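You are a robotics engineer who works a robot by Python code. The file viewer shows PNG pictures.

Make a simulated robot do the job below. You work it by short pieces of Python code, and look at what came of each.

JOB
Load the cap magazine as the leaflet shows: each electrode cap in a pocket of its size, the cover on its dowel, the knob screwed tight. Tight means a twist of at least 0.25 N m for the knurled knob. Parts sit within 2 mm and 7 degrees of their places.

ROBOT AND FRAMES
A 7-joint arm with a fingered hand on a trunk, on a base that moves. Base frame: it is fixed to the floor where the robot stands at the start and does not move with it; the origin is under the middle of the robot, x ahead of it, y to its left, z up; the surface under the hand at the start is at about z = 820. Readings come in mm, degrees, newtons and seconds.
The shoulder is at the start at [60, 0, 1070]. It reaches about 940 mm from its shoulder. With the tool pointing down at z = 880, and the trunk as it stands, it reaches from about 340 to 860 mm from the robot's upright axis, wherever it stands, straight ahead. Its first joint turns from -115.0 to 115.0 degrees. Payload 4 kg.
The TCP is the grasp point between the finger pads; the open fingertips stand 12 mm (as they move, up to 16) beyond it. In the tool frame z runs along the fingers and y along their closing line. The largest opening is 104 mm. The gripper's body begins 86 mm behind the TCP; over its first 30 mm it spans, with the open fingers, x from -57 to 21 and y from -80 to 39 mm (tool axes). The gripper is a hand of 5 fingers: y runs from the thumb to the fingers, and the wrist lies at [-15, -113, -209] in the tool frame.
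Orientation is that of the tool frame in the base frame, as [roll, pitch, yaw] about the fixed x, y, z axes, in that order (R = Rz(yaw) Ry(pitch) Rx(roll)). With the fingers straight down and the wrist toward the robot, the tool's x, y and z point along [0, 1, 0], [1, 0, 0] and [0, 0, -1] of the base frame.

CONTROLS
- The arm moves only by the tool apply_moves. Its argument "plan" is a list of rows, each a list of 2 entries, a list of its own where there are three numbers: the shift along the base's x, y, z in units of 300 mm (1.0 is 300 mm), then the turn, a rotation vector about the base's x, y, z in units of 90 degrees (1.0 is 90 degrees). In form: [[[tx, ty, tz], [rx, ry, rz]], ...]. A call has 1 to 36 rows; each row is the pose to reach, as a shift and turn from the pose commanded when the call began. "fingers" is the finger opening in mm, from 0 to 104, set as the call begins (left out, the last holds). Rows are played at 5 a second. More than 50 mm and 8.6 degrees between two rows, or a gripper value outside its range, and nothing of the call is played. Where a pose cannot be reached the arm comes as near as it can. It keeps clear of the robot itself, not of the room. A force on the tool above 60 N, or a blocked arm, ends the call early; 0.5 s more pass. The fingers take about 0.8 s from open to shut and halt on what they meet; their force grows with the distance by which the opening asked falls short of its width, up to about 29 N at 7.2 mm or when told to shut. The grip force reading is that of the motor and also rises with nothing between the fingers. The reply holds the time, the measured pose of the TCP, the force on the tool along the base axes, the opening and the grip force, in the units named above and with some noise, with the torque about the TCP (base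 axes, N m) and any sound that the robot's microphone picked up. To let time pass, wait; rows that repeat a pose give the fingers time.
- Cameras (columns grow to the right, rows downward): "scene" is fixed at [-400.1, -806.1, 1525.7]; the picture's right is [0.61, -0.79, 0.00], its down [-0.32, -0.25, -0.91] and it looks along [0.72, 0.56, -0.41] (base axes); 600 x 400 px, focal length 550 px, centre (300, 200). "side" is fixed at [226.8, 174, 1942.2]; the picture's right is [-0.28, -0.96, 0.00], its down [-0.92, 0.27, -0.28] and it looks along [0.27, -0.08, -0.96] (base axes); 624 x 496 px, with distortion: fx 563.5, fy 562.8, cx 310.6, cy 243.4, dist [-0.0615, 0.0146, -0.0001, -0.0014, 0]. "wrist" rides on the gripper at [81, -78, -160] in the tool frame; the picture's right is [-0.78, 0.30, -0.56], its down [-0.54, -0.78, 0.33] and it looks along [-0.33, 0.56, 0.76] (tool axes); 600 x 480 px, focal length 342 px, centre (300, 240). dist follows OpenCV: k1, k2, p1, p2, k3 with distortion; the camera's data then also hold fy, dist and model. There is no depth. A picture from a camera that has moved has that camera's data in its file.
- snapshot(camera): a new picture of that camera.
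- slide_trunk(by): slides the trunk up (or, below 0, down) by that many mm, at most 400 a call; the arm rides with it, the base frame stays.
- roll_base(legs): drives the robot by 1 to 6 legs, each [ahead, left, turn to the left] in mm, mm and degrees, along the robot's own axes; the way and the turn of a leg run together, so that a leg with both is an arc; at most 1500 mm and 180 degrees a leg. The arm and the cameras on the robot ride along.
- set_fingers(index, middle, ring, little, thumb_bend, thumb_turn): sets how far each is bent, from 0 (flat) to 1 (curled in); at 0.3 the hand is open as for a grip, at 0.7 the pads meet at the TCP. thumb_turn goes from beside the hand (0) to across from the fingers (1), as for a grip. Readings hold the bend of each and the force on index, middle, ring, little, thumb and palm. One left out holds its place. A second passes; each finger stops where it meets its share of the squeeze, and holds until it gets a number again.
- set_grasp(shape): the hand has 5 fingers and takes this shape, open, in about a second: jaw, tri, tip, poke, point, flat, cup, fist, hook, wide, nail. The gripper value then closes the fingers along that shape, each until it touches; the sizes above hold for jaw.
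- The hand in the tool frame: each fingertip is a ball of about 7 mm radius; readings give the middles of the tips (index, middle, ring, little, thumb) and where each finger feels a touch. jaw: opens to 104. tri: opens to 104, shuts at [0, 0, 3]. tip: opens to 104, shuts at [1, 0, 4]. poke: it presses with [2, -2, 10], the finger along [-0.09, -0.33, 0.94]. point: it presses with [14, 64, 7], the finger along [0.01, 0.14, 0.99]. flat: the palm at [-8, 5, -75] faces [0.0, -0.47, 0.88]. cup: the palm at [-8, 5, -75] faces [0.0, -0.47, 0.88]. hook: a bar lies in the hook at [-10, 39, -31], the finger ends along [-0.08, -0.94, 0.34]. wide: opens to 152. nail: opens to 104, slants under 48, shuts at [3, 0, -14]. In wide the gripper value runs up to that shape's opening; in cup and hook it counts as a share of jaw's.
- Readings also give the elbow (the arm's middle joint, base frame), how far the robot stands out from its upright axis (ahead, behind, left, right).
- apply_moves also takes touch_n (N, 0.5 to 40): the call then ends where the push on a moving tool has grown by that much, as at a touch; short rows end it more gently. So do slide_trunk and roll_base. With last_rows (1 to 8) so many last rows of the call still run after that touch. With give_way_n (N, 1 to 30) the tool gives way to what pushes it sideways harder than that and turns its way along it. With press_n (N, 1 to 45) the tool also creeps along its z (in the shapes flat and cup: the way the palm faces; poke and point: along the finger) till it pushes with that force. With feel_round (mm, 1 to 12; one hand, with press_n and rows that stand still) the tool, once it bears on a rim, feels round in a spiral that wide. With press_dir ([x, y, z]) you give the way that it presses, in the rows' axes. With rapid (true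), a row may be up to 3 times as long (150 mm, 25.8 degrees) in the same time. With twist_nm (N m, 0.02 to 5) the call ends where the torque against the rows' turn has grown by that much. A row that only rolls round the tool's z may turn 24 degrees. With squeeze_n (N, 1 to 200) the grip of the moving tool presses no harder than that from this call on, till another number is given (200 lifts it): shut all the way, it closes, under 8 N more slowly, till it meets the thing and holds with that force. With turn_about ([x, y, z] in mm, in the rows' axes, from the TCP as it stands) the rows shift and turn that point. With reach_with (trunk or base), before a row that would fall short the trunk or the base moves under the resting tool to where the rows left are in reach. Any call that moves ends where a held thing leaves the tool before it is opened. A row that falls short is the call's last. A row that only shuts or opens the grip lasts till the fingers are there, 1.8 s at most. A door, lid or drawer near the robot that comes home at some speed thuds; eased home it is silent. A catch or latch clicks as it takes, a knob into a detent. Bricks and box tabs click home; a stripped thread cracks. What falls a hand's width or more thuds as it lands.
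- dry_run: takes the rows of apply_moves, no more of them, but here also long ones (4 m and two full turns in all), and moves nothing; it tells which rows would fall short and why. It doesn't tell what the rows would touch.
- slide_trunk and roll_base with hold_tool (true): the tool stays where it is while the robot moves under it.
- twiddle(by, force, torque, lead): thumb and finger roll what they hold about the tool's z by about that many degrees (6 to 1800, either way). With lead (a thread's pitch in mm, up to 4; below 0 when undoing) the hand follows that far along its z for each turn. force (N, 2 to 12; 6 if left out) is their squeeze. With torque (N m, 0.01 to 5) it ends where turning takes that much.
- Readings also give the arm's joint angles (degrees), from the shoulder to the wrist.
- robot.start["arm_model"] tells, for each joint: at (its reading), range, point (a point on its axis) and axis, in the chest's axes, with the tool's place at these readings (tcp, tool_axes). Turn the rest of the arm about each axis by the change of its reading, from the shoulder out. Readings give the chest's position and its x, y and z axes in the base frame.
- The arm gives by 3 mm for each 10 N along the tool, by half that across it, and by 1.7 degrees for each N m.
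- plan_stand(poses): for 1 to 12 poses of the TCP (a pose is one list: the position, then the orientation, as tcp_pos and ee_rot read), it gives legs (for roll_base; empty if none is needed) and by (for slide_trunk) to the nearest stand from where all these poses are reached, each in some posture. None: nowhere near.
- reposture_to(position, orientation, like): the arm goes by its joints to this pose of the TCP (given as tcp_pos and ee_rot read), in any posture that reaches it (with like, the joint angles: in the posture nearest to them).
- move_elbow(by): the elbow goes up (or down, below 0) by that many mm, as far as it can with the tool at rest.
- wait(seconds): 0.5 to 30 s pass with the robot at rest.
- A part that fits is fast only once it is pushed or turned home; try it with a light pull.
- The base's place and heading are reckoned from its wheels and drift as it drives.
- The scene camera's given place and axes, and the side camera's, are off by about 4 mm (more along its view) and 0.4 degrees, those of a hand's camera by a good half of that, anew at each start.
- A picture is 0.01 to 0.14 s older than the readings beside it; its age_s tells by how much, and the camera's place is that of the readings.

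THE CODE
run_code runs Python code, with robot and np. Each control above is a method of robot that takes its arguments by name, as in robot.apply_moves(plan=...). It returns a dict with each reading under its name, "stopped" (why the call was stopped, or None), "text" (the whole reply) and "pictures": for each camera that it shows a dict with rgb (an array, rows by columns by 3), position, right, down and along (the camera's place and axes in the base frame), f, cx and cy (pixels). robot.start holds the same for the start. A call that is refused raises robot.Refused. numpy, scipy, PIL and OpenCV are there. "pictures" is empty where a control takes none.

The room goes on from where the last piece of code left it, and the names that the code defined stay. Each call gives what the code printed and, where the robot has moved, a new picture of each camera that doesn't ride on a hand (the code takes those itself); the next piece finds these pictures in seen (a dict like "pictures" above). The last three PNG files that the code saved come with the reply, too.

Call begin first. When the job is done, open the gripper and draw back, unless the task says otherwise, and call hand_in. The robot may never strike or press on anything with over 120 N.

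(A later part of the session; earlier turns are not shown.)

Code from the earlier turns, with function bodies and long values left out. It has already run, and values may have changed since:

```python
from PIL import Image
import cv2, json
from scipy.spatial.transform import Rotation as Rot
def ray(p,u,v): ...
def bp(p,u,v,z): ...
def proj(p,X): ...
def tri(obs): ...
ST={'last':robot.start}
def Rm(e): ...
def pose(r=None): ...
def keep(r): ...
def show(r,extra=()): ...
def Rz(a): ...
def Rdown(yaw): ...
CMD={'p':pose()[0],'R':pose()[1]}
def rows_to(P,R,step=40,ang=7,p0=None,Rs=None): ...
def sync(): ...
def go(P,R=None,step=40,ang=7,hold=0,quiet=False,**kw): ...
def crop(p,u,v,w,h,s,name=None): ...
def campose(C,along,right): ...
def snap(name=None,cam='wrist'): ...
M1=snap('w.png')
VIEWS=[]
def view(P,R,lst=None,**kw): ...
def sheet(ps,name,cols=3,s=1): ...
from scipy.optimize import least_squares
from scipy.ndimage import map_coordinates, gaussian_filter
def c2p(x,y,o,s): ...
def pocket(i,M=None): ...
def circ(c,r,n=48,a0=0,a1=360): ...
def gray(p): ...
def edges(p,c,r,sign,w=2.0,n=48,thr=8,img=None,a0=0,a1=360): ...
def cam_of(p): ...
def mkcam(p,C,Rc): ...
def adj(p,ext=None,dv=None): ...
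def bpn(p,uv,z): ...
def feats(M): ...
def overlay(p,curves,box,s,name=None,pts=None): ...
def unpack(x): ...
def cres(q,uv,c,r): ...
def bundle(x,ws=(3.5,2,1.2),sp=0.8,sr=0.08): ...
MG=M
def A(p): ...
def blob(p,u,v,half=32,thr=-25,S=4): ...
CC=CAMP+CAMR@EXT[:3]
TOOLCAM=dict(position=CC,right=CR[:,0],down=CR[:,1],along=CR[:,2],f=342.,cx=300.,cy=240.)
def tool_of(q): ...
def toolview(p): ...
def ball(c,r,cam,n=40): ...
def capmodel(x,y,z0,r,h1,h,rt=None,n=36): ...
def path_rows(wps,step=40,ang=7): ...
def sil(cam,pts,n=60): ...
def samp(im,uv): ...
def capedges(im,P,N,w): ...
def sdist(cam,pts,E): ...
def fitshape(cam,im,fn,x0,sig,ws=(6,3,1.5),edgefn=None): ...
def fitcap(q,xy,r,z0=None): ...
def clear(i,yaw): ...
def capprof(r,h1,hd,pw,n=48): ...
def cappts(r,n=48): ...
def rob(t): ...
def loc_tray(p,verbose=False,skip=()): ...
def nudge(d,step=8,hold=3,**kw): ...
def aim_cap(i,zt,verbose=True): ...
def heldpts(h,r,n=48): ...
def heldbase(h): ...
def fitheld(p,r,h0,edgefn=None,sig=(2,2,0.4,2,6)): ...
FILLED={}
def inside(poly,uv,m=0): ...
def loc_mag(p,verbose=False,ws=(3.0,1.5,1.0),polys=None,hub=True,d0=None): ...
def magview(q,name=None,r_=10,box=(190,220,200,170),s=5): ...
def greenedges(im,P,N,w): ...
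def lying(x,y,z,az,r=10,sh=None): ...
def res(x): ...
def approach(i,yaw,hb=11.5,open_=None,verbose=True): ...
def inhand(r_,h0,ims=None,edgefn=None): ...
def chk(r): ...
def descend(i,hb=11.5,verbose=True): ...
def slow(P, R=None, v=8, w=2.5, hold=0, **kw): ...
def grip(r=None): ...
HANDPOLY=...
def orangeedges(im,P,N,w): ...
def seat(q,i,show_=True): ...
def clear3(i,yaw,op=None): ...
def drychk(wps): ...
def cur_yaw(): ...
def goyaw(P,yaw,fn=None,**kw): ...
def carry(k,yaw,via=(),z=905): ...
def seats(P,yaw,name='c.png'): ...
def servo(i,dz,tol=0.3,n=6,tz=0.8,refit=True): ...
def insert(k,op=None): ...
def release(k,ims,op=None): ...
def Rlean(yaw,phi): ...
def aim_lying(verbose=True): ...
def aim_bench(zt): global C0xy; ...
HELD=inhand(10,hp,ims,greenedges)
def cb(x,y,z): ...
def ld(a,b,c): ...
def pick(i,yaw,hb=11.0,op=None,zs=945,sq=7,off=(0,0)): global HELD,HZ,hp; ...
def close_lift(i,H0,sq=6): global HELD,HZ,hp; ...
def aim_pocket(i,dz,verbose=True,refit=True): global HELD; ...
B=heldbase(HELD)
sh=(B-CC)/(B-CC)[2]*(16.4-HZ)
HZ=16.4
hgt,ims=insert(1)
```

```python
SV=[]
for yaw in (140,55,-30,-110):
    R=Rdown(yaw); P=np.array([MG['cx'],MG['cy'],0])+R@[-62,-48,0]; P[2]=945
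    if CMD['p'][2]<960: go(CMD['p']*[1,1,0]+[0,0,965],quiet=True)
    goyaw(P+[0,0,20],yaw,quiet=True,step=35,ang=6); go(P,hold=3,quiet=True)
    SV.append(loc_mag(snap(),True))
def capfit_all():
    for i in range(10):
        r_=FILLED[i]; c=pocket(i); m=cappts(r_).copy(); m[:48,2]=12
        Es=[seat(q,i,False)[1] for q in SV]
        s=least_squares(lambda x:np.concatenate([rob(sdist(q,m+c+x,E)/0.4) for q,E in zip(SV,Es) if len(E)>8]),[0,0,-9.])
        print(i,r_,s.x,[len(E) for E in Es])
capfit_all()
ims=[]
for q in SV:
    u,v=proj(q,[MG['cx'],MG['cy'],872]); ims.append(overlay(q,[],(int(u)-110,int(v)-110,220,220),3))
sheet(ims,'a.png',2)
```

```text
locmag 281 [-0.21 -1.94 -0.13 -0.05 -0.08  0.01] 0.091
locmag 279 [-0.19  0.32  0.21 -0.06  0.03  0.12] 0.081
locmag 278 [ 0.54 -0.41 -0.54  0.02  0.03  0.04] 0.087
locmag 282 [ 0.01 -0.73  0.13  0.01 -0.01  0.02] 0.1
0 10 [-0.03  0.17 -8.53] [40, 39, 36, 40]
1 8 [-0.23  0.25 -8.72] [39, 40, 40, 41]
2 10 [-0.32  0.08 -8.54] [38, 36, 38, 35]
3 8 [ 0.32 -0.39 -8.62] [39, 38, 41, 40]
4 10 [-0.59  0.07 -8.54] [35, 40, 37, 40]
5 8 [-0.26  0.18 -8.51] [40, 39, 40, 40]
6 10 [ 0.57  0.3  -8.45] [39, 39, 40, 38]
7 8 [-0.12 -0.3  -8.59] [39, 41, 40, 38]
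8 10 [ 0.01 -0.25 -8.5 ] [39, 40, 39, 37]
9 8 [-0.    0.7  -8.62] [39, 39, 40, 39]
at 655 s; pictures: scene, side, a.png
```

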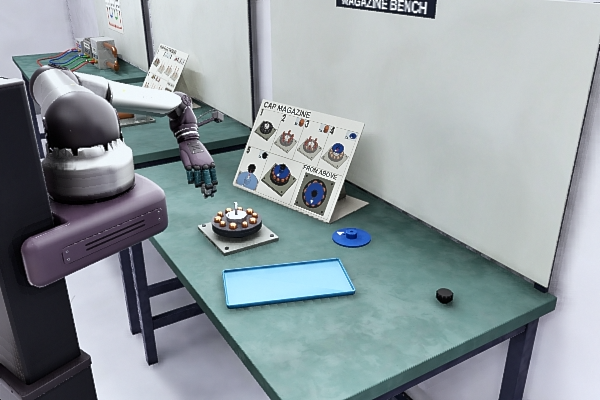

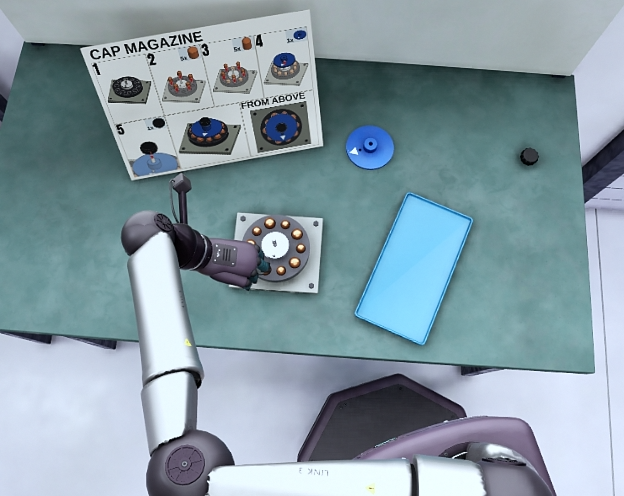

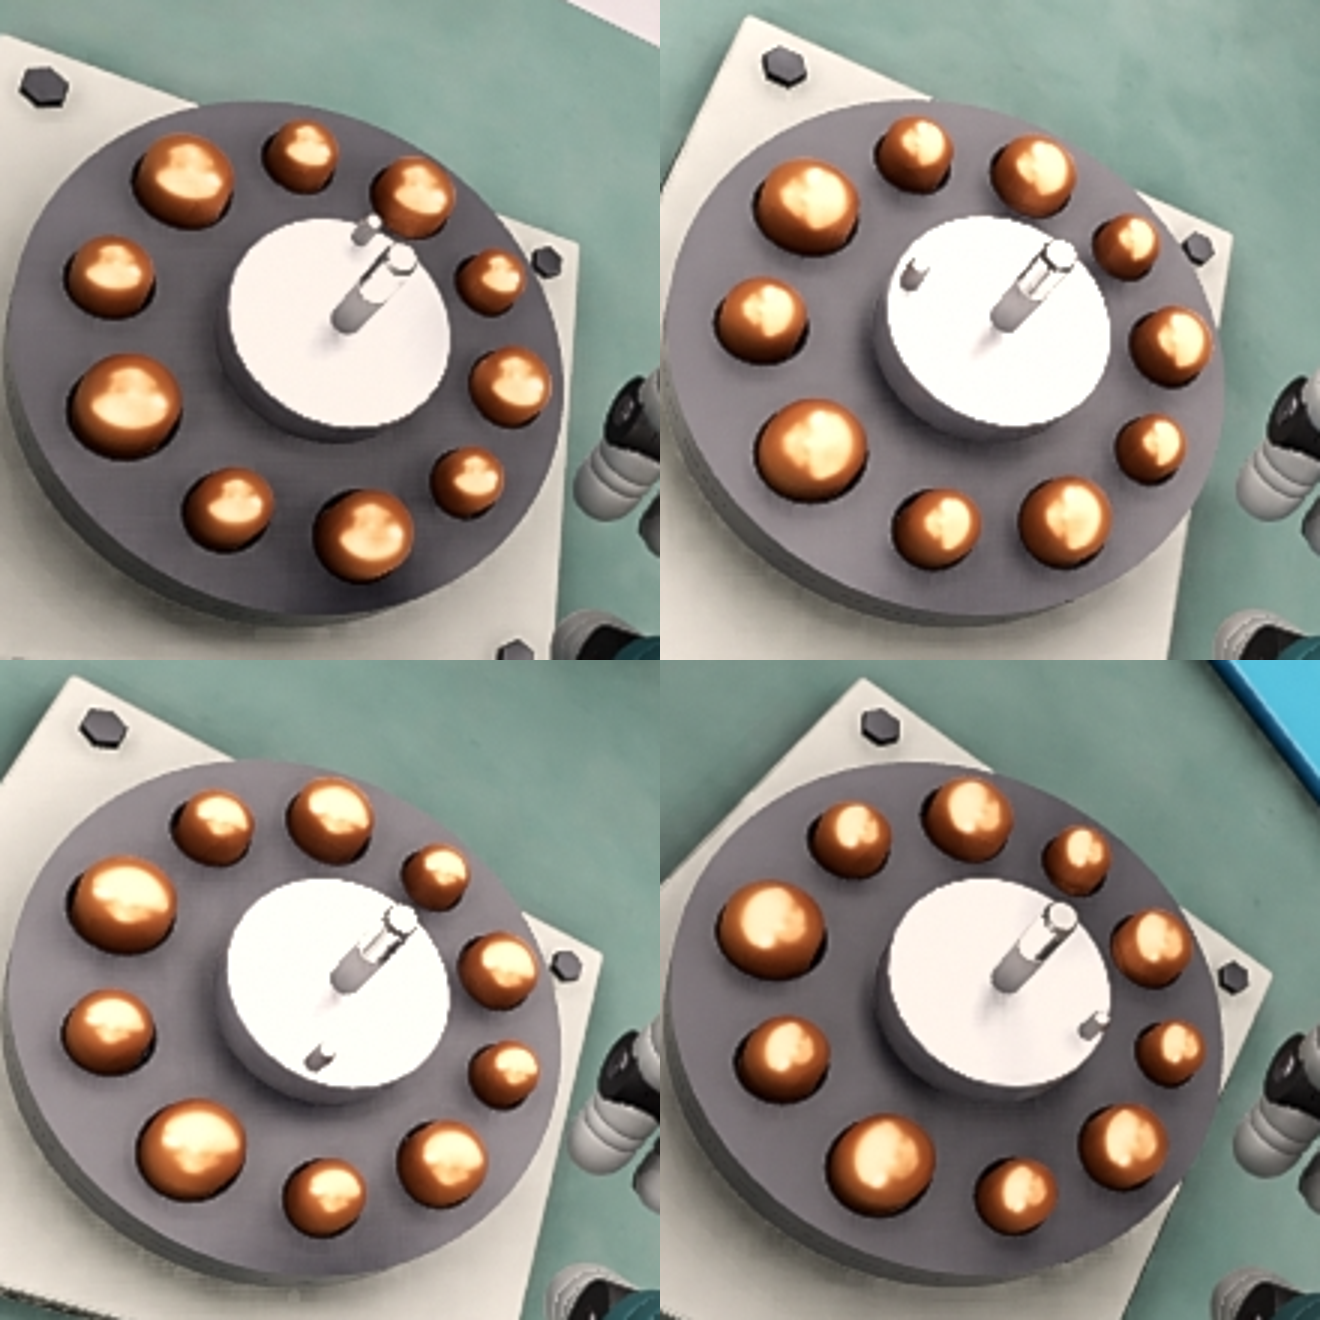

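```python
org=[]
for q in SV:
    u,v=proj(q,[MG['cx'],MG['cy'],872]); org.append((int(u)-110,int(v)-110))
DW,e=tri([(q,*c2p(x,y,o,3)) for q,o,(x,y) in zip(SV,org,[(373,221),(257,263),(324,389),(442,357)])]); print(DW,e)
STUD,e=tri([(q,*c2p(x,y,o,3)) for q,o,(x,y) in zip(SV,org,[(402,258),(398,254),(399,256),(398,255)])]); print(STUD,e)
rel=DW[:2]-[MG['cx'],MG['cy']]; print(np.linalg.norm(rel),np.degrees(np.arctan2(rel[1],rel[0])))
go(CMD['p']*[1,1,0]+[0,0,965],quiet=True)
goyaw([560,20,965],-20,quiet=True,step=35,ang=6)
CV=[]
CO=np.array([716,-103,0.])
for yaw,off in [(-35,(-62,-48)),(10,(-70,30)),(55,(-62,-48))]:
    R=Rdown(yaw); P=CO+R@[off[0],off[1],0]; P[2]=895
    drychk([(P,R)])
    goyaw(P,yaw,quiet=True,step=30,ang=6,hold=3); CV.append(A(snap())); print(ST['last']['joint angles'])
ims=[];org=[]
for q in CV:
    u,v=proj(q,CO+[0,0,830]); org.append((int(u)-90,int(v)-90)); ims.append(overlay(q,[],(int(u)-90,int(v)-90,180,180),4))
sheet(ims,'a.png',3)
```

```text
[526.49 162.36 890.97] [[0.3, -0.0], [0.8, 0.3], [0.7, 0.5], [-0.0, 0.7]]
[548.34 154.27 916.96] [[-0.0, 0.5], [1.2, -0.0], [0.5, 0.7], [0.6, 0.8]]
23.091641915317172 159.03703095901128
[-6.0, 67.9, -20.8, 86.5, 35.7, -4.2, 1.7]
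[29.0, 83.4, 25.2, 47.1, -2.3, 21.1, -40.3]
[24.4, 103.0, 42.9, 1.2, -4.7, 71.6, -89.0]
at 668 s; pictures: scene, side
```

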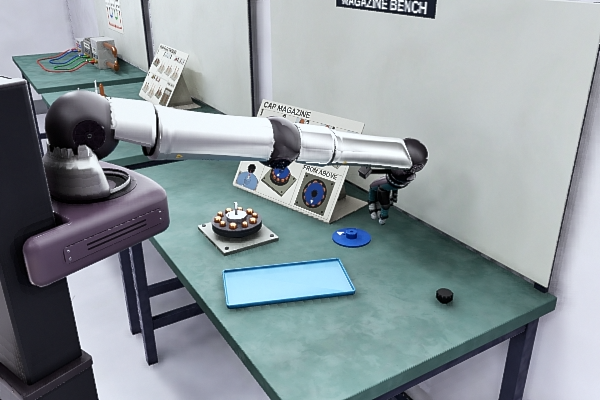

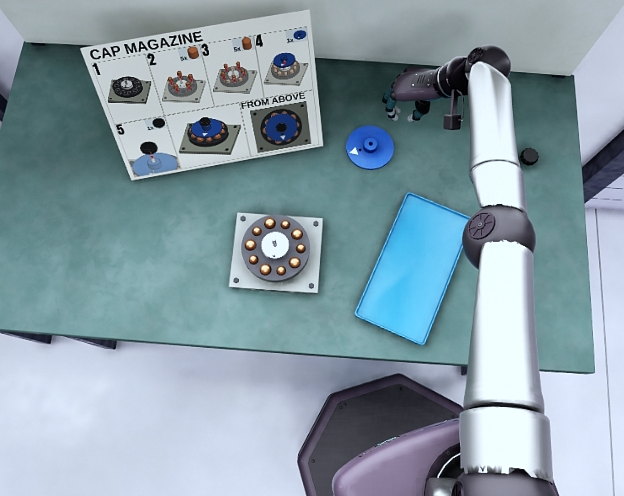

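```python
show(ST['last'])
r=goyaw([670,-110,930],10,quiet=True,step=25,ang=5); print(r['joint angles'])
sheet(ims[:2],'a.png',2); sheet(ims[2:],'b.png',1); print(org)
```

```text
time_s:667.6 | stopped:None | tcp_pos:[737.8, -177.0, 896.5] | ee_rot:[-180.0, 0.1, 144.4] | contact_force:[-0.8, 0.1, -0.8] | torque:[0.02, 0.02, 0.0] | grip_width:16.4 | gripper_force:0.0 | finger forces:[0.0, 0.1, 0.0, 0.1, 0.0, 0.1]
[31.2, 66.1, 23.1, 81.2, 6.1, 3.4, -42.7]
[(105, 131), (32, 226), (105, 133)]
at 670 s; pictures: scene, side, a.png, b.png
```

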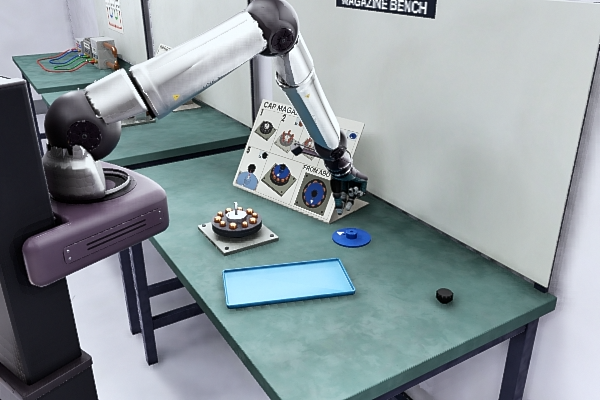

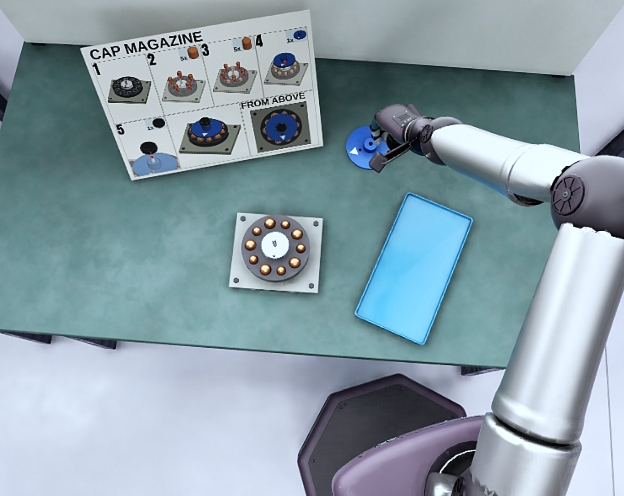

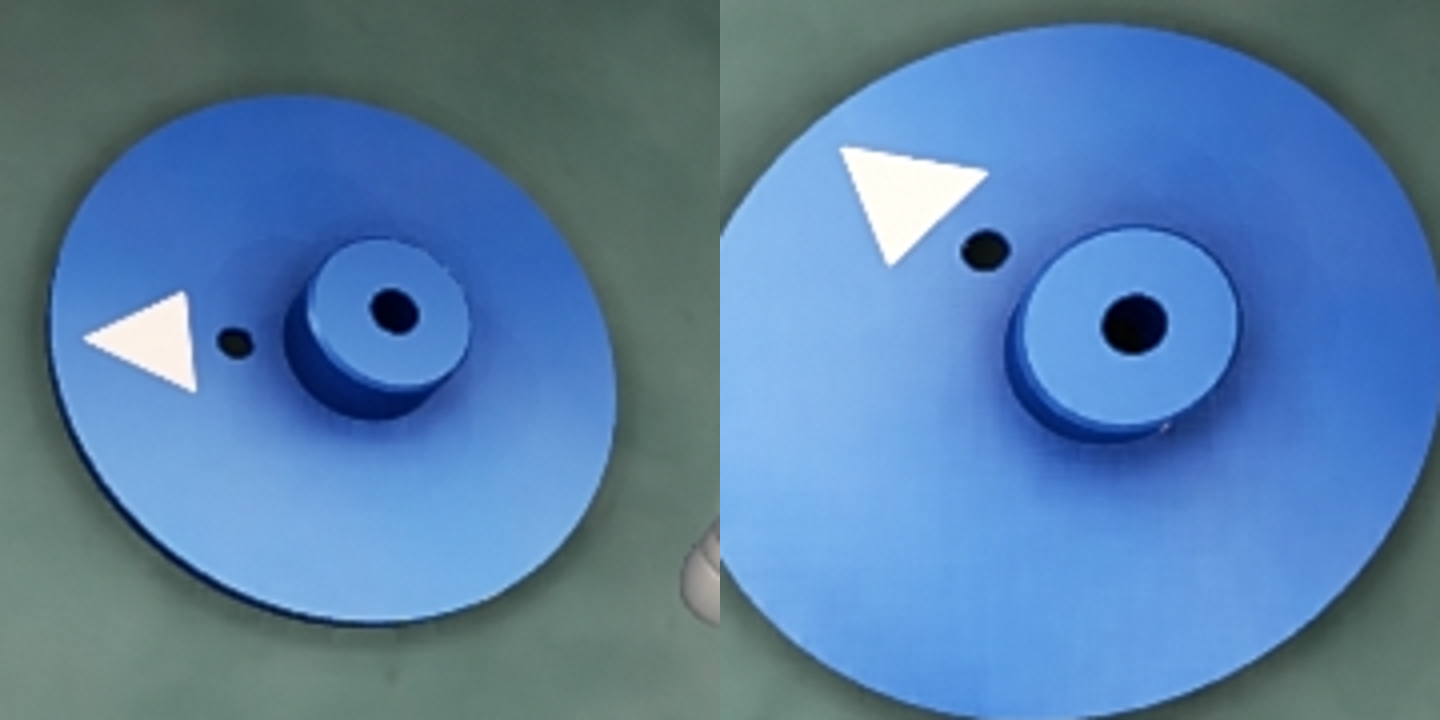

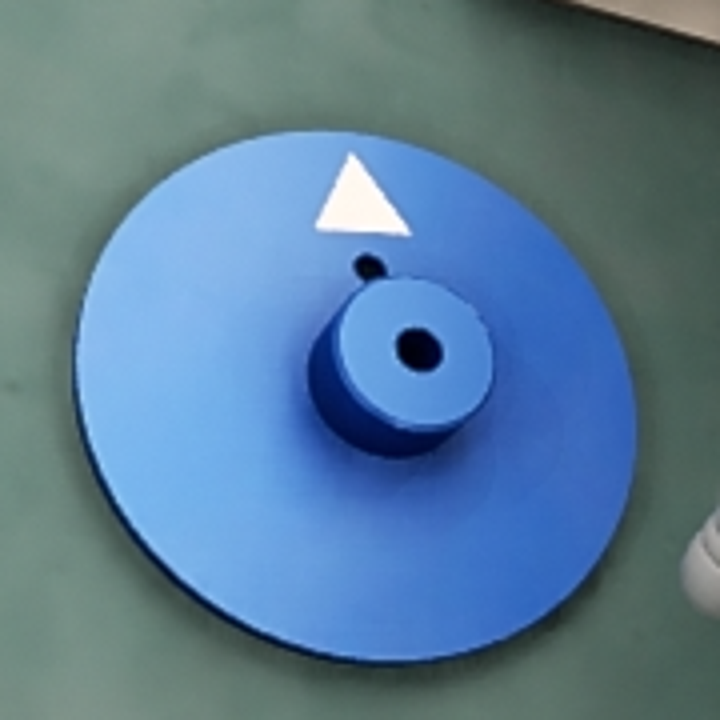

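```python
def T3(pts): return tri([(q,*c2p(x,y,o,4)) for q,o,(x,y) in zip(CV,org,pts)])
bt,e=T3([(394,310),(415,323),(420,349)]); print('boss hole',bt,e)
dh,e=T3([(235,342),(265,250),(370,267)]); print('dowel hole',dh,e)
for pts in ([(83,339),(119,146),(351,151)],[(185,290),(270,171),(413,236)],[(196,393),(171,267),(315,230)]): print(T3(pts))
CM=dict(x=bt[0],y=bt[1],az=np.degrees(np.arctan2(*(dh-bt)[1::-1])),zd=dh[2],zb=bt[2],R=49.,rb=14.5,rh=4.6,rd=3.,D=23.)
def chan(p,kind):
    k='ch'+kind
    if k not in p:
        a=p['rgb'].astype(float); p[k]=gaussian_filter({'B':a[...,2],'BG':a[...,2]-a[...,1],'G':a[...,1]}[kind],0.6)
    return p[k]
def cfeats(C):
    a=np.radians(C['az'])
    return [(np.array([C['x'],C['y'],C['zd']]),C['R'],-1,'B',72),(np.array([C['x'],C['y'],C['zb']]),C['rh'],1,'B',24),(np.array([C['x']+C['D']*np.cos(a),C['y']+C['D']*np.sin(a),C['zd']]),C['rd'],1,'B',24),(np.array([C['x'],C['y'],C['zb']]),C['rb'],-1,'G',36)]
ck=list(CM); x=np.r_[[CM[k] for k in ck],np.zeros(9)]
for w in (2.5,1.2,0.8):
    C=dict(zip(ck,x)); d=x[10:].reshape(3,3)
    E=[[edges(adj(q,None,np.r_[dd,0,0,0]),c,r_,s,w=min(w,r_*0.6),n=n,img=chan(q,kd),thr=5) for c,r_,s,kd,n in cfeats(C)] for q,dd in zip(CV,d)]
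    def res(x):
        C=dict(zip(ck,x)); d=x[10:].reshape(3,3); o=[d.ravel()/0.7]
        for q,dd,e in zip(CV,d,E):
            qq=adj(q,None,np.r_[dd,0,0,0])
            for (c,r_,*_),uv in zip(cfeats(C),e):
                if len(uv): t=cres(qq,uv,c,r_)/0.4; o.append(np.sign(t)*np.sqrt(np.log1p(t*t)))
        return np.concatenate(o)
    s=least_squares(res,x,max_nfev=20); x=s.x
CM=dict(zip(ck,x)); print({k:round(float(v),2) for k,v in CM.items()},x[10:],np.median(abs(s.fun))*0.4)
qq=adj(CV[0],None,np.r_[x[10:13],0,0,0])
overlay(qq,[circ(c,r_,n) for c,r_,_,_,n in cfeats(CM)]+[circ([CM['x'],CM['y'],CM['zd']-4],CM['R'],72),circ([CM['x'],CM['y'],CM['zd']],CM['rb']+0.5,36)],(*org[0],180,180),6,'a.png');
```

```text
boss hole [ 721.75 -104.64  841.32] [[-0.5, -0.6], [0.2, 1.1], [-0.1, -0.2]]
dowel hole [721.12 -81.71 825.53] [[-0.5, -0.6], [-0.0, 1.0], [-0.0, -0.1]]
(array([720.37, -57.62, 826.19]), [[-0.6, -0.8], [-0.2, 1.2], [0.1, -0.1]])
(array([730.62, -74.19, 825.2 ]), [[-0.6, -0.6], [0.4, 1.1], [-0.2, -0.3]])
(array([711.78, -74.56, 825.13]), [[-0.7, -0.9], [-0.1, 1.5], [0.0, -0.1]])
{'x': 721.64, 'y': -104.8, 'az': 91.22, 'zd': 825.14, 'zb': 840.9, 'R': 51.87, 'rb': 13.93, 'rh': 4.21, 'rd': 2.92, 'D': 23.0} [ 0.39  0.38  0.07 -0.47 -0.51  0.14  0.07  0.12 -0.21] 0.08521220318543539
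at 670 s; pictures: a.png
```

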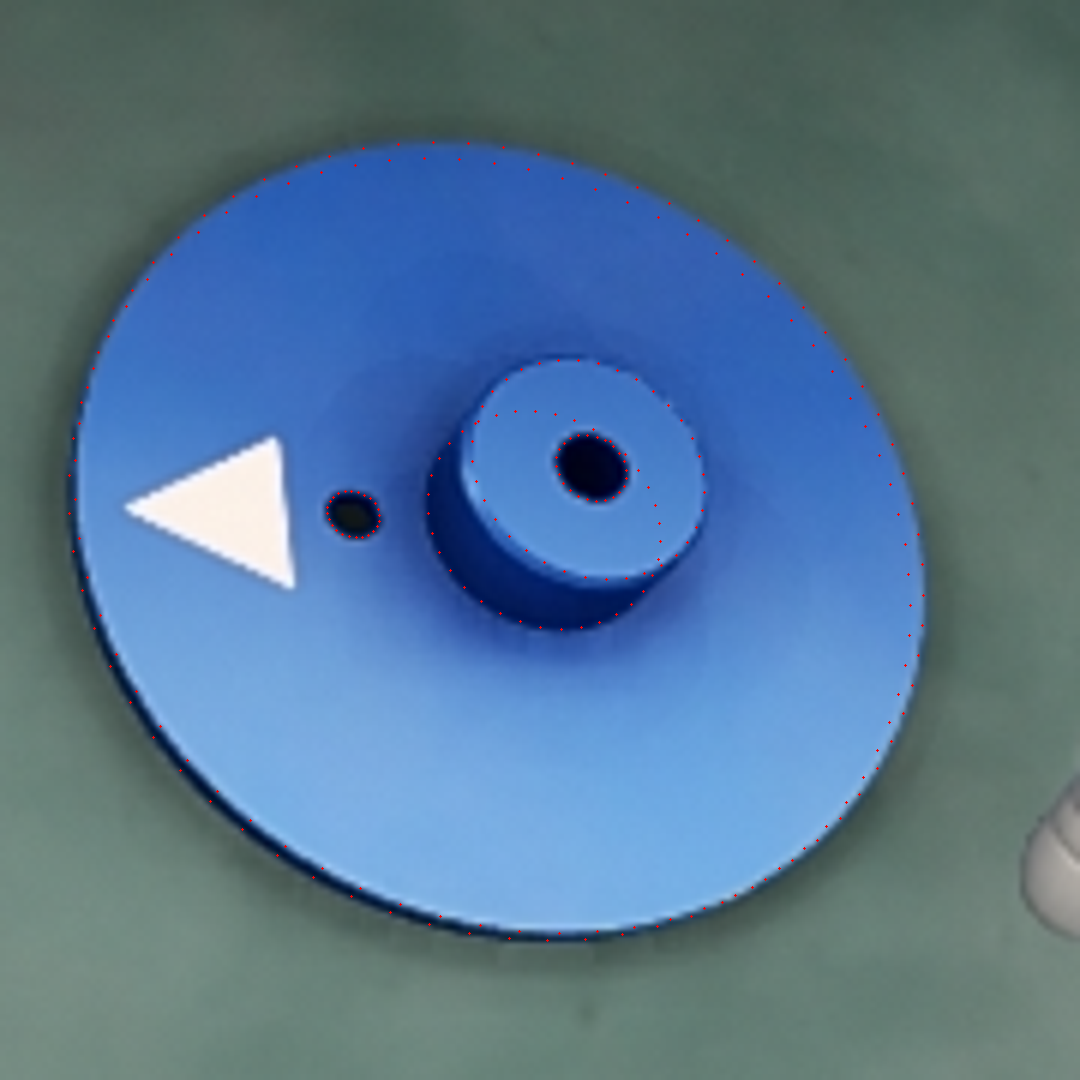

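```python
FILLED_ALL=dict(FILLED); FILLED={}
LV=[loc_mag(p) for p in [M1]+VIEWS[:2]+VIEWS[3:7]+VIEWS[8:]]
FILLED=FILLED_ALL
LV+=SV
q=LV[0]
cn=[bp(q,*c2p(x,y,(121,129),5),832) for x,y in [(365,66),(60,778),(893,1102)]]; print(cn)
PL=dict(a=np.degrees(np.arctan2(*(cn[0]-cn[1])[1::-1])),z=832.)
u_=np.array([np.cos(np.radians(PL['a'])),np.sin(np.radians(PL['a']))]); v_=np.array([-u_[1],u_[0]]); c_=np.array([MG['cx'],MG['cy']])
PL.update(u1=(cn[0][:2]-c_)@u_,u0=(cn[1][:2]-c_)@u_,v1=(cn[1][:2]-c_)@v_,v0=(cn[2][:2]-c_)@v_); print(PL)
def plines(PL):
    u_=np.array([np.cos(np.radians(PL['a'])),np.sin(np.radians(PL['a'])),0]); v_=np.array([-u_[1],u_[0],0]); c=np.array([MG['cx'],MG['cy'],PL['z']])
    P=lambda a,b:c+u_*PL[a]+v_*PL[b]
    return [(P('u1','v0'),P('u1','v1'),u_),(P('u1','v1'),P('u0','v1'),v_),(P('u0','v1'),P('u0','v0'),-u_),(P('u0','v0'),P('u1','v0'),-v_)]
def ledges(q,a,b,nrm,w,polys,n=30):
    g=gray(q); out=[]; ts=np.linspace(-w,w,41)
    for t in np.linspace(0.04,0.96,n):
        uv=proj(q,a+(b-a)*t+np.outer(ts,nrm))
        if uv.min()<3 or uv[:,0].max()>596 or uv[:,1].max()>476: continue
        if any(inside(pl,uv[20:21],4)[0] for pl in polys): continue
        v=map_coordinates(g,[uv[:,1],uv[:,0]],order=3,prefilter=False); d=-np.gradient(v)/np.linalg.norm(uv[1]-uv[0]); k=np.argmax(d)
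        if k in (0,40) or d[k]<10: continue
        den=d[k-1]-2*d[k]+d[k+1]; out.append(uv[k]+(0.5*(d[k-1]-d[k+1])/den)*(uv[k+1]-uv[k-1])/2)
    return np.array(out).reshape(-1,2)
def lres(q,uv,a,b):
    A_,B_=proj(q,np.array([a,b])); t=(B_-A_)/np.linalg.norm(B_-A_); e=uv-A_; return e[:,0]*t[1]-e[:,1]*t[0]
def discpoly(q): return cv2.convexHull(proj(q,np.vstack([circ([MG['cx'],MG['cy'],z],69) for z in (848,868)]+[circ([MG['cx'],MG['cy'],882],60)])).astype(np.float32))[:,0]
pk=list(PL)
for w in (4,2,1.5):
    E=[[ledges(q,a,b,n_,w,[HANDPOLY,discpoly(q)]) for a,b,n_ in plines(PL)] for q in LV]
    def res(x):
        L=plines(dict(zip(pk,x))); return np.concatenate([rob(lres(q,uv,a,b)/0.3) for q,e in zip(LV,E) for (a,b,_),uv in zip(L,e) if len(uv)])
    s=least_squares(res,[PL[k] for k in pk]); PL=dict(zip(pk,s.x))
print({k:round(float(v),2) for k,v in PL.items()},np.median(abs(s.fun))*0.3,len(s.fun))
for q,e in zip(LV,E): print([round(float(np.median(lres(q,uv,a,b))),2) if len(uv)>3 else None for (a,b,_),uv in zip(plines(PL),e)])
```

```text
[array([653.03, 209.42, 832.  ]), array([505.51, 265.34, 832.  ]), array([442.95,  98.31, 832.  ])]
{'a': np.float64(-20.760347097572904), 'z': 832.0, 'u1': np.float64(78.54716232917491), 'u0': np.float64(-79.20643464443023), 'v1': np.float64(88.93714354163072), 'v0': np.float64(-89.42386903746353)}
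{'a': -20.55, 'z': 830.46, 'u1': 79.58, 'u0': -79.65, 'v1': 89.6, 'v0': -89.73} 0.1149623937487841 953
[0.04, -0.3, -0.24, None]
[-0.01, 0.06, -0.15, -0.03]
[-0.07, -0.01, None, -0.13]
[0.02, 0.26, -0.12, -0.16]
[0.04, None, -0.07, -0.06]
[-0.09, 0.03, 0.03, -0.36]
[-0.05, 0.03, 0.27, 0.04]
[-0.25, -0.16, 0.02, -0.12]
[-0.05, 0.13, -0.3, -0.0]
[-0.2, 0.04, 0.1, 0.29]
[0.03, 0.08, 0.27, -0.01]
[0.18, 0.09, -0.08, 0.19]
[0.23, -0.11, 0.04, -0.06]
at 670 s; pictures: none, as the robot has not moved
```

```python
def loc_mag2(p,extra=(),verbose=False,ws=(3.5,1.5,1.0),hub=True):
    q0=A(p); d=np.zeros(6); F=feats(MG) if hub else feats(MG)[:10]
    polys=[HANDPOLY]+list(extra)
    for w in ws:
        q=adj(q0,None,d); obs=[]
        PLs=polys+[cv2.convexHull(proj(q,cappts(r_,24)+pocket(i)-[0,0,8.5]).astype(np.float32)[24:])[:,0] for i,r_ in FILLED.items()]
        for c,r_,s in F:
            uv=edges(q,c,r_,s,w=min(w,2.0),n=40,thr=5)
            for pl in PLs:
                if len(uv): uv=uv[~inside(pl,uv,1.5)]
            if len(uv)>2: obs.append((c,r_,uv))
        lo=[(a,b,ledges(q,a,b,n_,max(w*1.3,1.5),polys+[discpoly(q)],40)) for a,b,n_ in plines(PL)]
        lo=[l for l in lo if len(l[2])>2]
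        def res(d):
            q=adj(q0,None,d); o=[]
            for c,r_,uv in obs:
                t=cres(q,uv,c,r_)/0.4; o.append(np.sign(t)*np.sqrt(np.log1p(t*t)))
            for a,b,uv in lo:
                t=lres(q,uv,a,b)/0.6; o.append(np.sign(t)*np.sqrt(np.log1p(t*t)))
            return np.concatenate(o+[d[:3]/1.0,d[3:]/0.06])
        s=least_squares(res,d,max_nfev=20); d=s.x
    q=adj(q0,None,d); q['pts']=np.vstack([o[2] for o in obs]+[l[2] for l in lo]); q['err']=np.median(np.abs(s.fun))*0.4; q['d']=d
    if verbose: print('locmag2',sum(len(o[2]) for o in obs),sum(len(l[2]) for l in lo),d,round(q['err'],3))
    return q
# cover frame: origin at disc top centre, x to dowel hole, z up. pose = (R,t) in tool frame
HB=CM['zb']-CM['zd']
CFE=[(np.zeros(3),CM['R'],-1,'B',90),(np.array([0,0,HB]),CM['rh'],1,'B',24),(np.array([CM['D'],0,0]),CM['rd'],1,'B',24),(np.array([0,0,HB]),CM['rb'],-1,'G',48)]
def covcam(p,R,t):
    C,Rc=cam_of(TOOLCAM); q=mkcam(TOOLCAM,R.T@(C-t),R.T@Rc); q['rgb']=p['rgb']; return q
def fit_cover(p,R,t,ws=(2.5,1.2,0.8),polys=None,level=None,verbose=True,sign0=-1):
    polys=[HPC] if polys is None else polys
    for w in ws:
        q=covcam(p,R,t); obs=[]
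        for k,(c,r_,s,kd,n) in enumerate(CFE):
            if k==0: kd='BR'; 
            if kd=='BR' and 'chBR' not in p: a=p['rgb'].astype(float); p['chBR']=gaussian_filter(a[...,2]-a[...,0],0.6)
            uv=edges(q,c,r_,s,w=min(w,r_*0.6),n=n,img=p['chBR'] if kd=='BR' else chan(p,kd),thr=5)
            for pl in polys:
                if len(uv): uv=uv[~inside(pl,uv,1.0)]
            if len(uv)>2: obs.append((c,r_,uv))
        def mk(x): return Rot.from_rotvec(x[3:],degrees=True).as_matrix()@R,t+x[:3]
        def res(x):
            R2,t2=mk(x); q=covcam(p,R2,t2); o=[]
            for c,r_,uv in obs:
                e=cres(q,uv,c,r_)/0.4; o.append(np.sign(e)*np.sqrt(np.log1p(e*e)))
            o+=[x[:3]/3,x[3:]/5]
            if level is not None: o.append((R2[:,2]-level)[:2]*57.3/0.1)
            return np.concatenate(o)
        s=least_squares(res,np.zeros(6),max_nfev=20); R,t=mk(s.x)
    pts=np.vstack([o[2] for o in obs])
    if verbose: print('cover in tool t',t,'tilt',R[:2,2]*57.3,'az',round(np.degrees(np.arctan2(R[0,0],R[1,0])),2),[len(o[2]) for o in obs],round(np.median(abs(s.fun))*0.4,2))
    return R,t,pts
def cover_curves(): return [circ(c,r_,n) for c,r_,_,_,n in CFE]
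HPC=np.array([(276,268),(283,248),(300,228),(325,203),(380,172),(420,175),(600,320),(600,480),(480,480),(410,375),(335,402),(300,385),(260,368),(257,335),(272,322),(305,330),(330,300),(310,292),(295,280)],np.float32)
YC=-25
drychk([(np.array([CM['x'],CM['y'],900]),Rdown(YC)),(np.array([CM['x'],CM['y'],836]),Rdown(YC))])
r=go([CM['x'],CM['y'],900],Rdown(YC),fingers=42,step=20,ang=5,quiet=True)
r=go([CM['x'],CM['y'],862],step=10,hold=3); print(r['joint angles'])
p=snap(); q=A(p); T,Rt=tool_of(q)
CR_=Rt.T@Rz(CM['az']); Ct=Rt.T@(np.array([CM['x'],CM['y'],CM['zd']])-T); print(Ct)
CR_,Ct,pts=fit_cover(p,CR_,Ct,level=Rt.T@[0,0,1.])
overlay(covcam(p,CR_,Ct),cover_curves(),(150,190,240,240),4,'a.png',pts);
```

```text
time_s:674.4 | stopped:None | tcp_pos:[719.3, -103.4, 864.8] | ee_rot:[-179.9, 0.1, 64.4] | contact_force:[-0.9, 0.7, 0.2] | torque:[-0.03, 0.02, 0.0] | grip_width:41.0 | gripper_force:0.2 | finger forces:[0.0, 0.0, 0.0, 0.0, 0.0, 0.0]
[-5.6, 78.8, -22.4, 66.0, 38.3, 4.5, -4.3]
[-0.56  1.02 40.5 ]
cover in tool t [ 0.58  0.43 38.6 ] tilt [-0.18 -0.05] az 116.74 [59, 24, 24, 25] 0.13
at 674 s; pictures: scene, side, a.png
```

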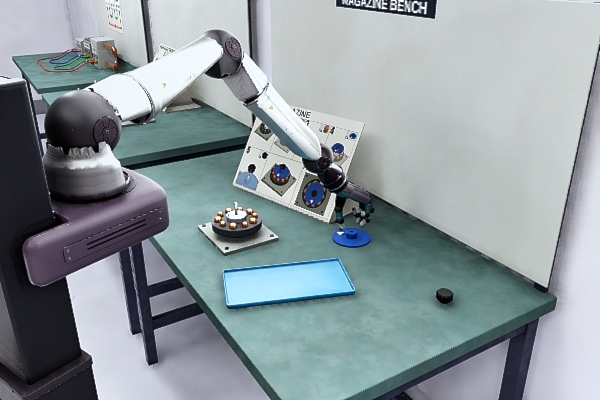

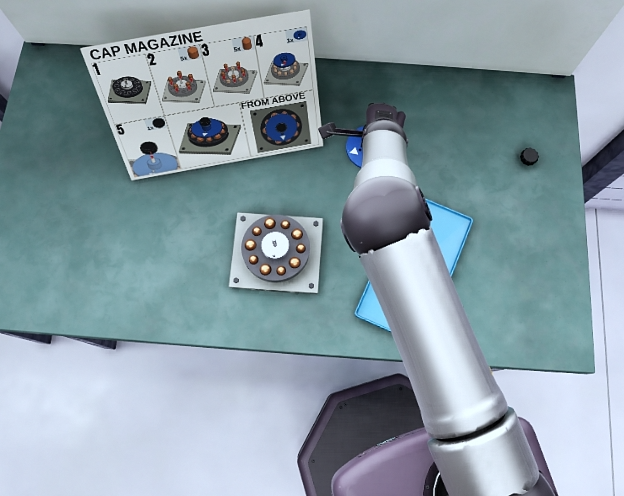

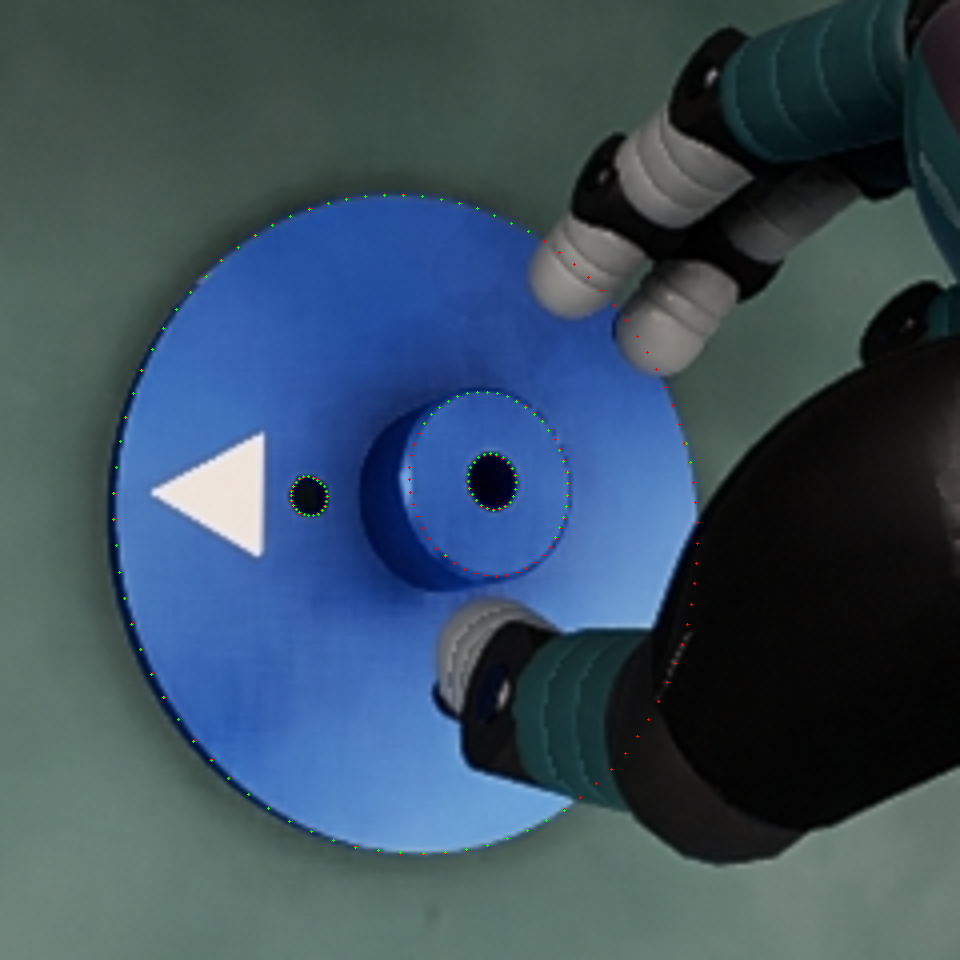

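```python
def fit_cover(p,R,t,ws=(2.0,1.2,0.8),polys=None,level=None,verbose=True):
    polys=[HPC] if polys is None else polys
    if 'chBR' not in p: a=p['rgb'].astype(float); p['chBR']=gaussian_filter(a[...,2]-a[...,0],0.6)
    for w in ws:
        q=covcam(p,R,t); obs=[]; C=q['position']; ac=np.degrees(np.arctan2(C[1],C[0])); dc=np.linalg.norm(C[:2])
        for k,(c,r_,s,kd,n) in enumerate(CFE):
            if k==0:
                a1=np.degrees(np.arccos(min(1,(r_+38)/dc))); a2=np.degrees(np.arccos(min(1,r_/dc)))
                uv=np.vstack([edges(q,c,r_,-1,w=w,n=20,img=chan(p,'B'),thr=8,a0=ac-a1,a1=ac+a1+1e-3),edges(q,c,r_,-1,w=w,n=70,img=p['chBR'],thr=8,a0=ac+a2,a1=ac+360-a2)])
            elif k==3: uv=edges(q,c,r_,s,w=min(w,1.0),n=n,img=chan(p,kd),thr=5)
            else: uv=edges(q,c,r_,s,w=min(w,r_*0.6),n=n,img=chan(p,kd),thr=5) if k==1 or SEEHOLE==1 else edges(q,c,r_,-1,w=min(w,r_*0.6),n=n,img=-p['chBR'],thr=5)
            for pl in polys:
                if len(uv): uv=uv[~inside(pl,uv,1.0)]
            if len(uv)>2: obs.append((c,r_,uv,0.8 if k==3 else 0.4))
        def mk(x): return Rot.from_rotvec(x[3:],degrees=True).as_matrix()@R,t+x[:3]
        def res(x):
            R2,t2=mk(x); q=covcam(p,R2,t2); o=[]
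            for c,r_,uv,sg in obs:
                e=cres(q,uv,c,r_)/sg; o.append(np.sign(e)*np.sqrt(np.log1p(e*e)))
            o+=[x[:3]/3,x[3:]/5]
            if level is not None: o.append((R2[:,2]-level)[:2]*57.3/0.1)
            return np.concatenate(o)
        s=least_squares(res,np.zeros(6),max_nfev=20); R,t=mk(s.x)
    pts=np.vstack([o[2] for o in obs])
    if verbose: print('cover in tool t',t,'tilt',R[:2,2]*57.3,'az',round(np.degrees(np.arctan2(R[0,0],R[1,0])),2),[len(o[2]) for o in obs],round(np.median(abs(s.fun))*0.4,2))
    return R,t,pts
SEEHOLE=1
CR_,Ct,pts=fit_cover(p,CR_,Ct,level=Rt.T@[0,0,1.])
_=fit_cover(p,CR_,Ct)
def cover_step(zrel,g=1.0,step=3):
    global CR_,Ct
    d=CMD['R']@(Ct-[0,0,zrel]); d[:2]*=g
    r=nudge(d,step=step,touch_n=2.5); Ct=Ct-CMD['R'].T@d
    p=snap(); T,Rt=tool_of(A(p)); CR_,Ct,pts=fit_cover(p,CR_,Ct,level=Rt.T@[0,0,1.]); return p,pts
cover_step(30); cover_step(17); p,pts=cover_step(13.6,0.7,1.5); _=fit_cover(p,CR_,Ct); grip()
overlay(covcam(p,CR_,Ct),cover_curves(),(160,180,260,260),4,'a.png',pts);
```

```text
cover in tool t [ 0.39  0.64 38.84] tilt [-0.19 -0.03] az 116.92 [53, 24, 24, 26] 0.07
cover in tool t [ 0.38  0.65 38.82] tilt [-0.05  0.03] az 116.91 [53, 24, 24, 26] 0.07
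cover in tool t [-0.26  0.1  30.24] tilt [-0.19 -0.01] az 116.72 [50, 24, 24, 21] 0.08
cover in tool t [ 0.62 -0.1  17.46] tilt [-0.07  0.07] az 116.71 [49, 24, 24, 9] 0.09
cover in tool t [ 0.28  0.11 13.19] tilt [-0.07 -0.05] az 116.76 [47, 24, 24, 5] 0.09
cover in tool t [ 0.3   0.1  13.13] tilt [0.02 0.12] az 116.78 [47, 24, 24, 6] 0.08
t 678.9 [721.3, -104.2, 837.2] w 41.0 [0.0, 0.0, 0.0, 0.0, 0.0, 0.1] F [0.05, -0.01, 0.19] None
at 679 s; pictures: scene, side, a.png
```

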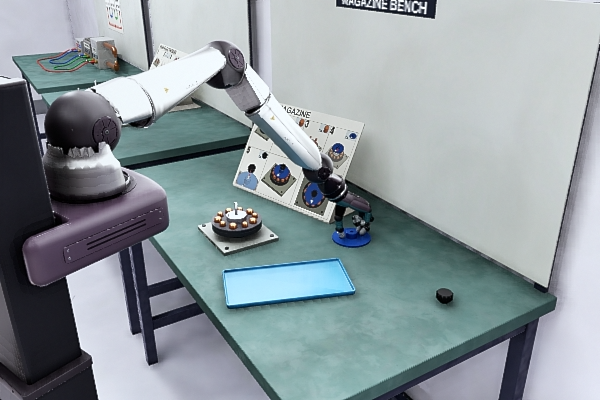

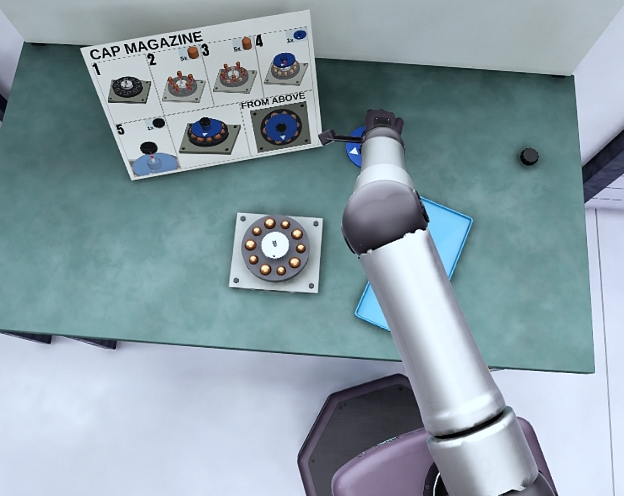

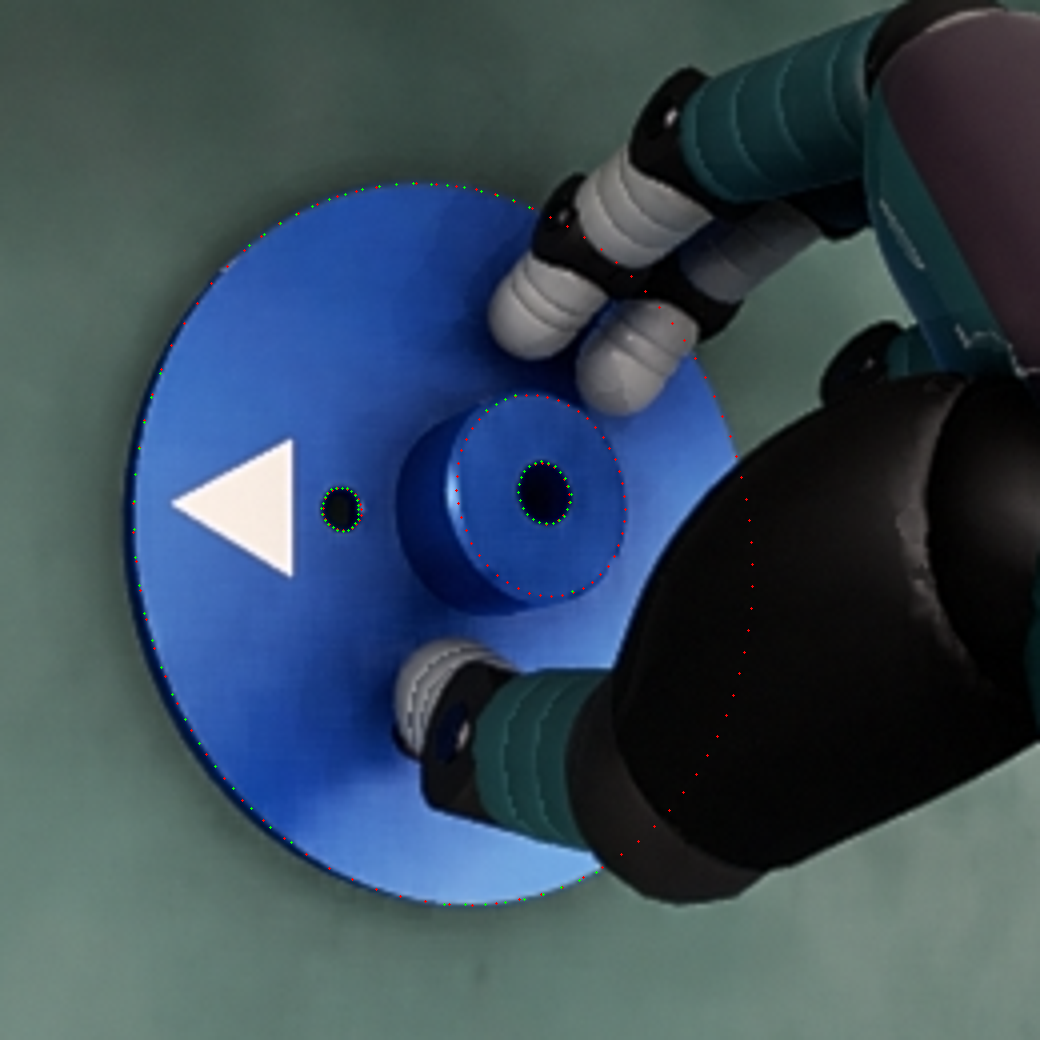

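```python
r=go(CMD['p'],hold=5,fingers=0,squeeze_n=12,quiet=True); grip()
HPC=np.array([(272,276),(279,255),(298,232),(325,203),(380,172),(420,175),(600,320),(600,480),(480,480),(410,375),(335,398),(300,380),(258,360),(255,330),(270,320),(305,325),(325,305),(305,298),(292,284)],np.float32)
def cov():
    global CR_,Ct
    p=snap(); CR_,Ct,pts=fit_cover(p,CR_,Ct); return p,pts
cov()
slow(CMD['p']+[0,0,5],v=1.5,hold=4); grip(); cov()
slow(CMD['p']+[0,0,15],v=4,hold=4); grip(); p,pts=cov()
overlay(covcam(p,CR_,Ct),cover_curves(),(160,180,260,260),3,'a.png',pts);
```

```text
t 681.2 [721.3, -104.2, 837.1] w 22.5 [4.6, 3.2, 0.0, 0.1, 8.1, 0.1] F [-0.01, 0.03, -0.02] [[6.4, 12.6, 4.1], [-7.7, 13.1, 3.7], None, None, [1.6, -15.1, 2.8]]
cover in tool t [ 0.33 -0.74 13.15] tilt [-0.07  0.05] az 116.05 [49, 24, 24] 0.08
t 683.5 [721.2, -103.6, 843.0] w 22.0 [5.7, 4.9, 0.0, 0.0, 10.6, 0.0] F [-0.34, -0.31, -1.55] [[6.9, 13.0, 3.7], [-7.0, 13.1, 3.9], None, None, [0.2, -14.7, 3.3]]
cover in tool t [ 0.46 -0.21 13.24] tilt [-1.01  1.22] az 112.7 [50, 24, 24, 3] 0.07
t 685.8 [722.8, -103.6, 857.8] w 20.8 [5.3, 5.5, 0.0, 0.1, 10.4, 0.1] F [0.25, -0.07, -1.16] [[6.0, 13.3, 4.0], [-7.0, 13.3, 3.8], None, None, [-0.5, -14.6, 3.7]]
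cover in tool t [ 0.09 -0.34 13.4 ] tilt [-1.11  0.65] az 114.15 [49, 24, 24] 0.07
at 686 s; pictures: scene, side, a.png
```

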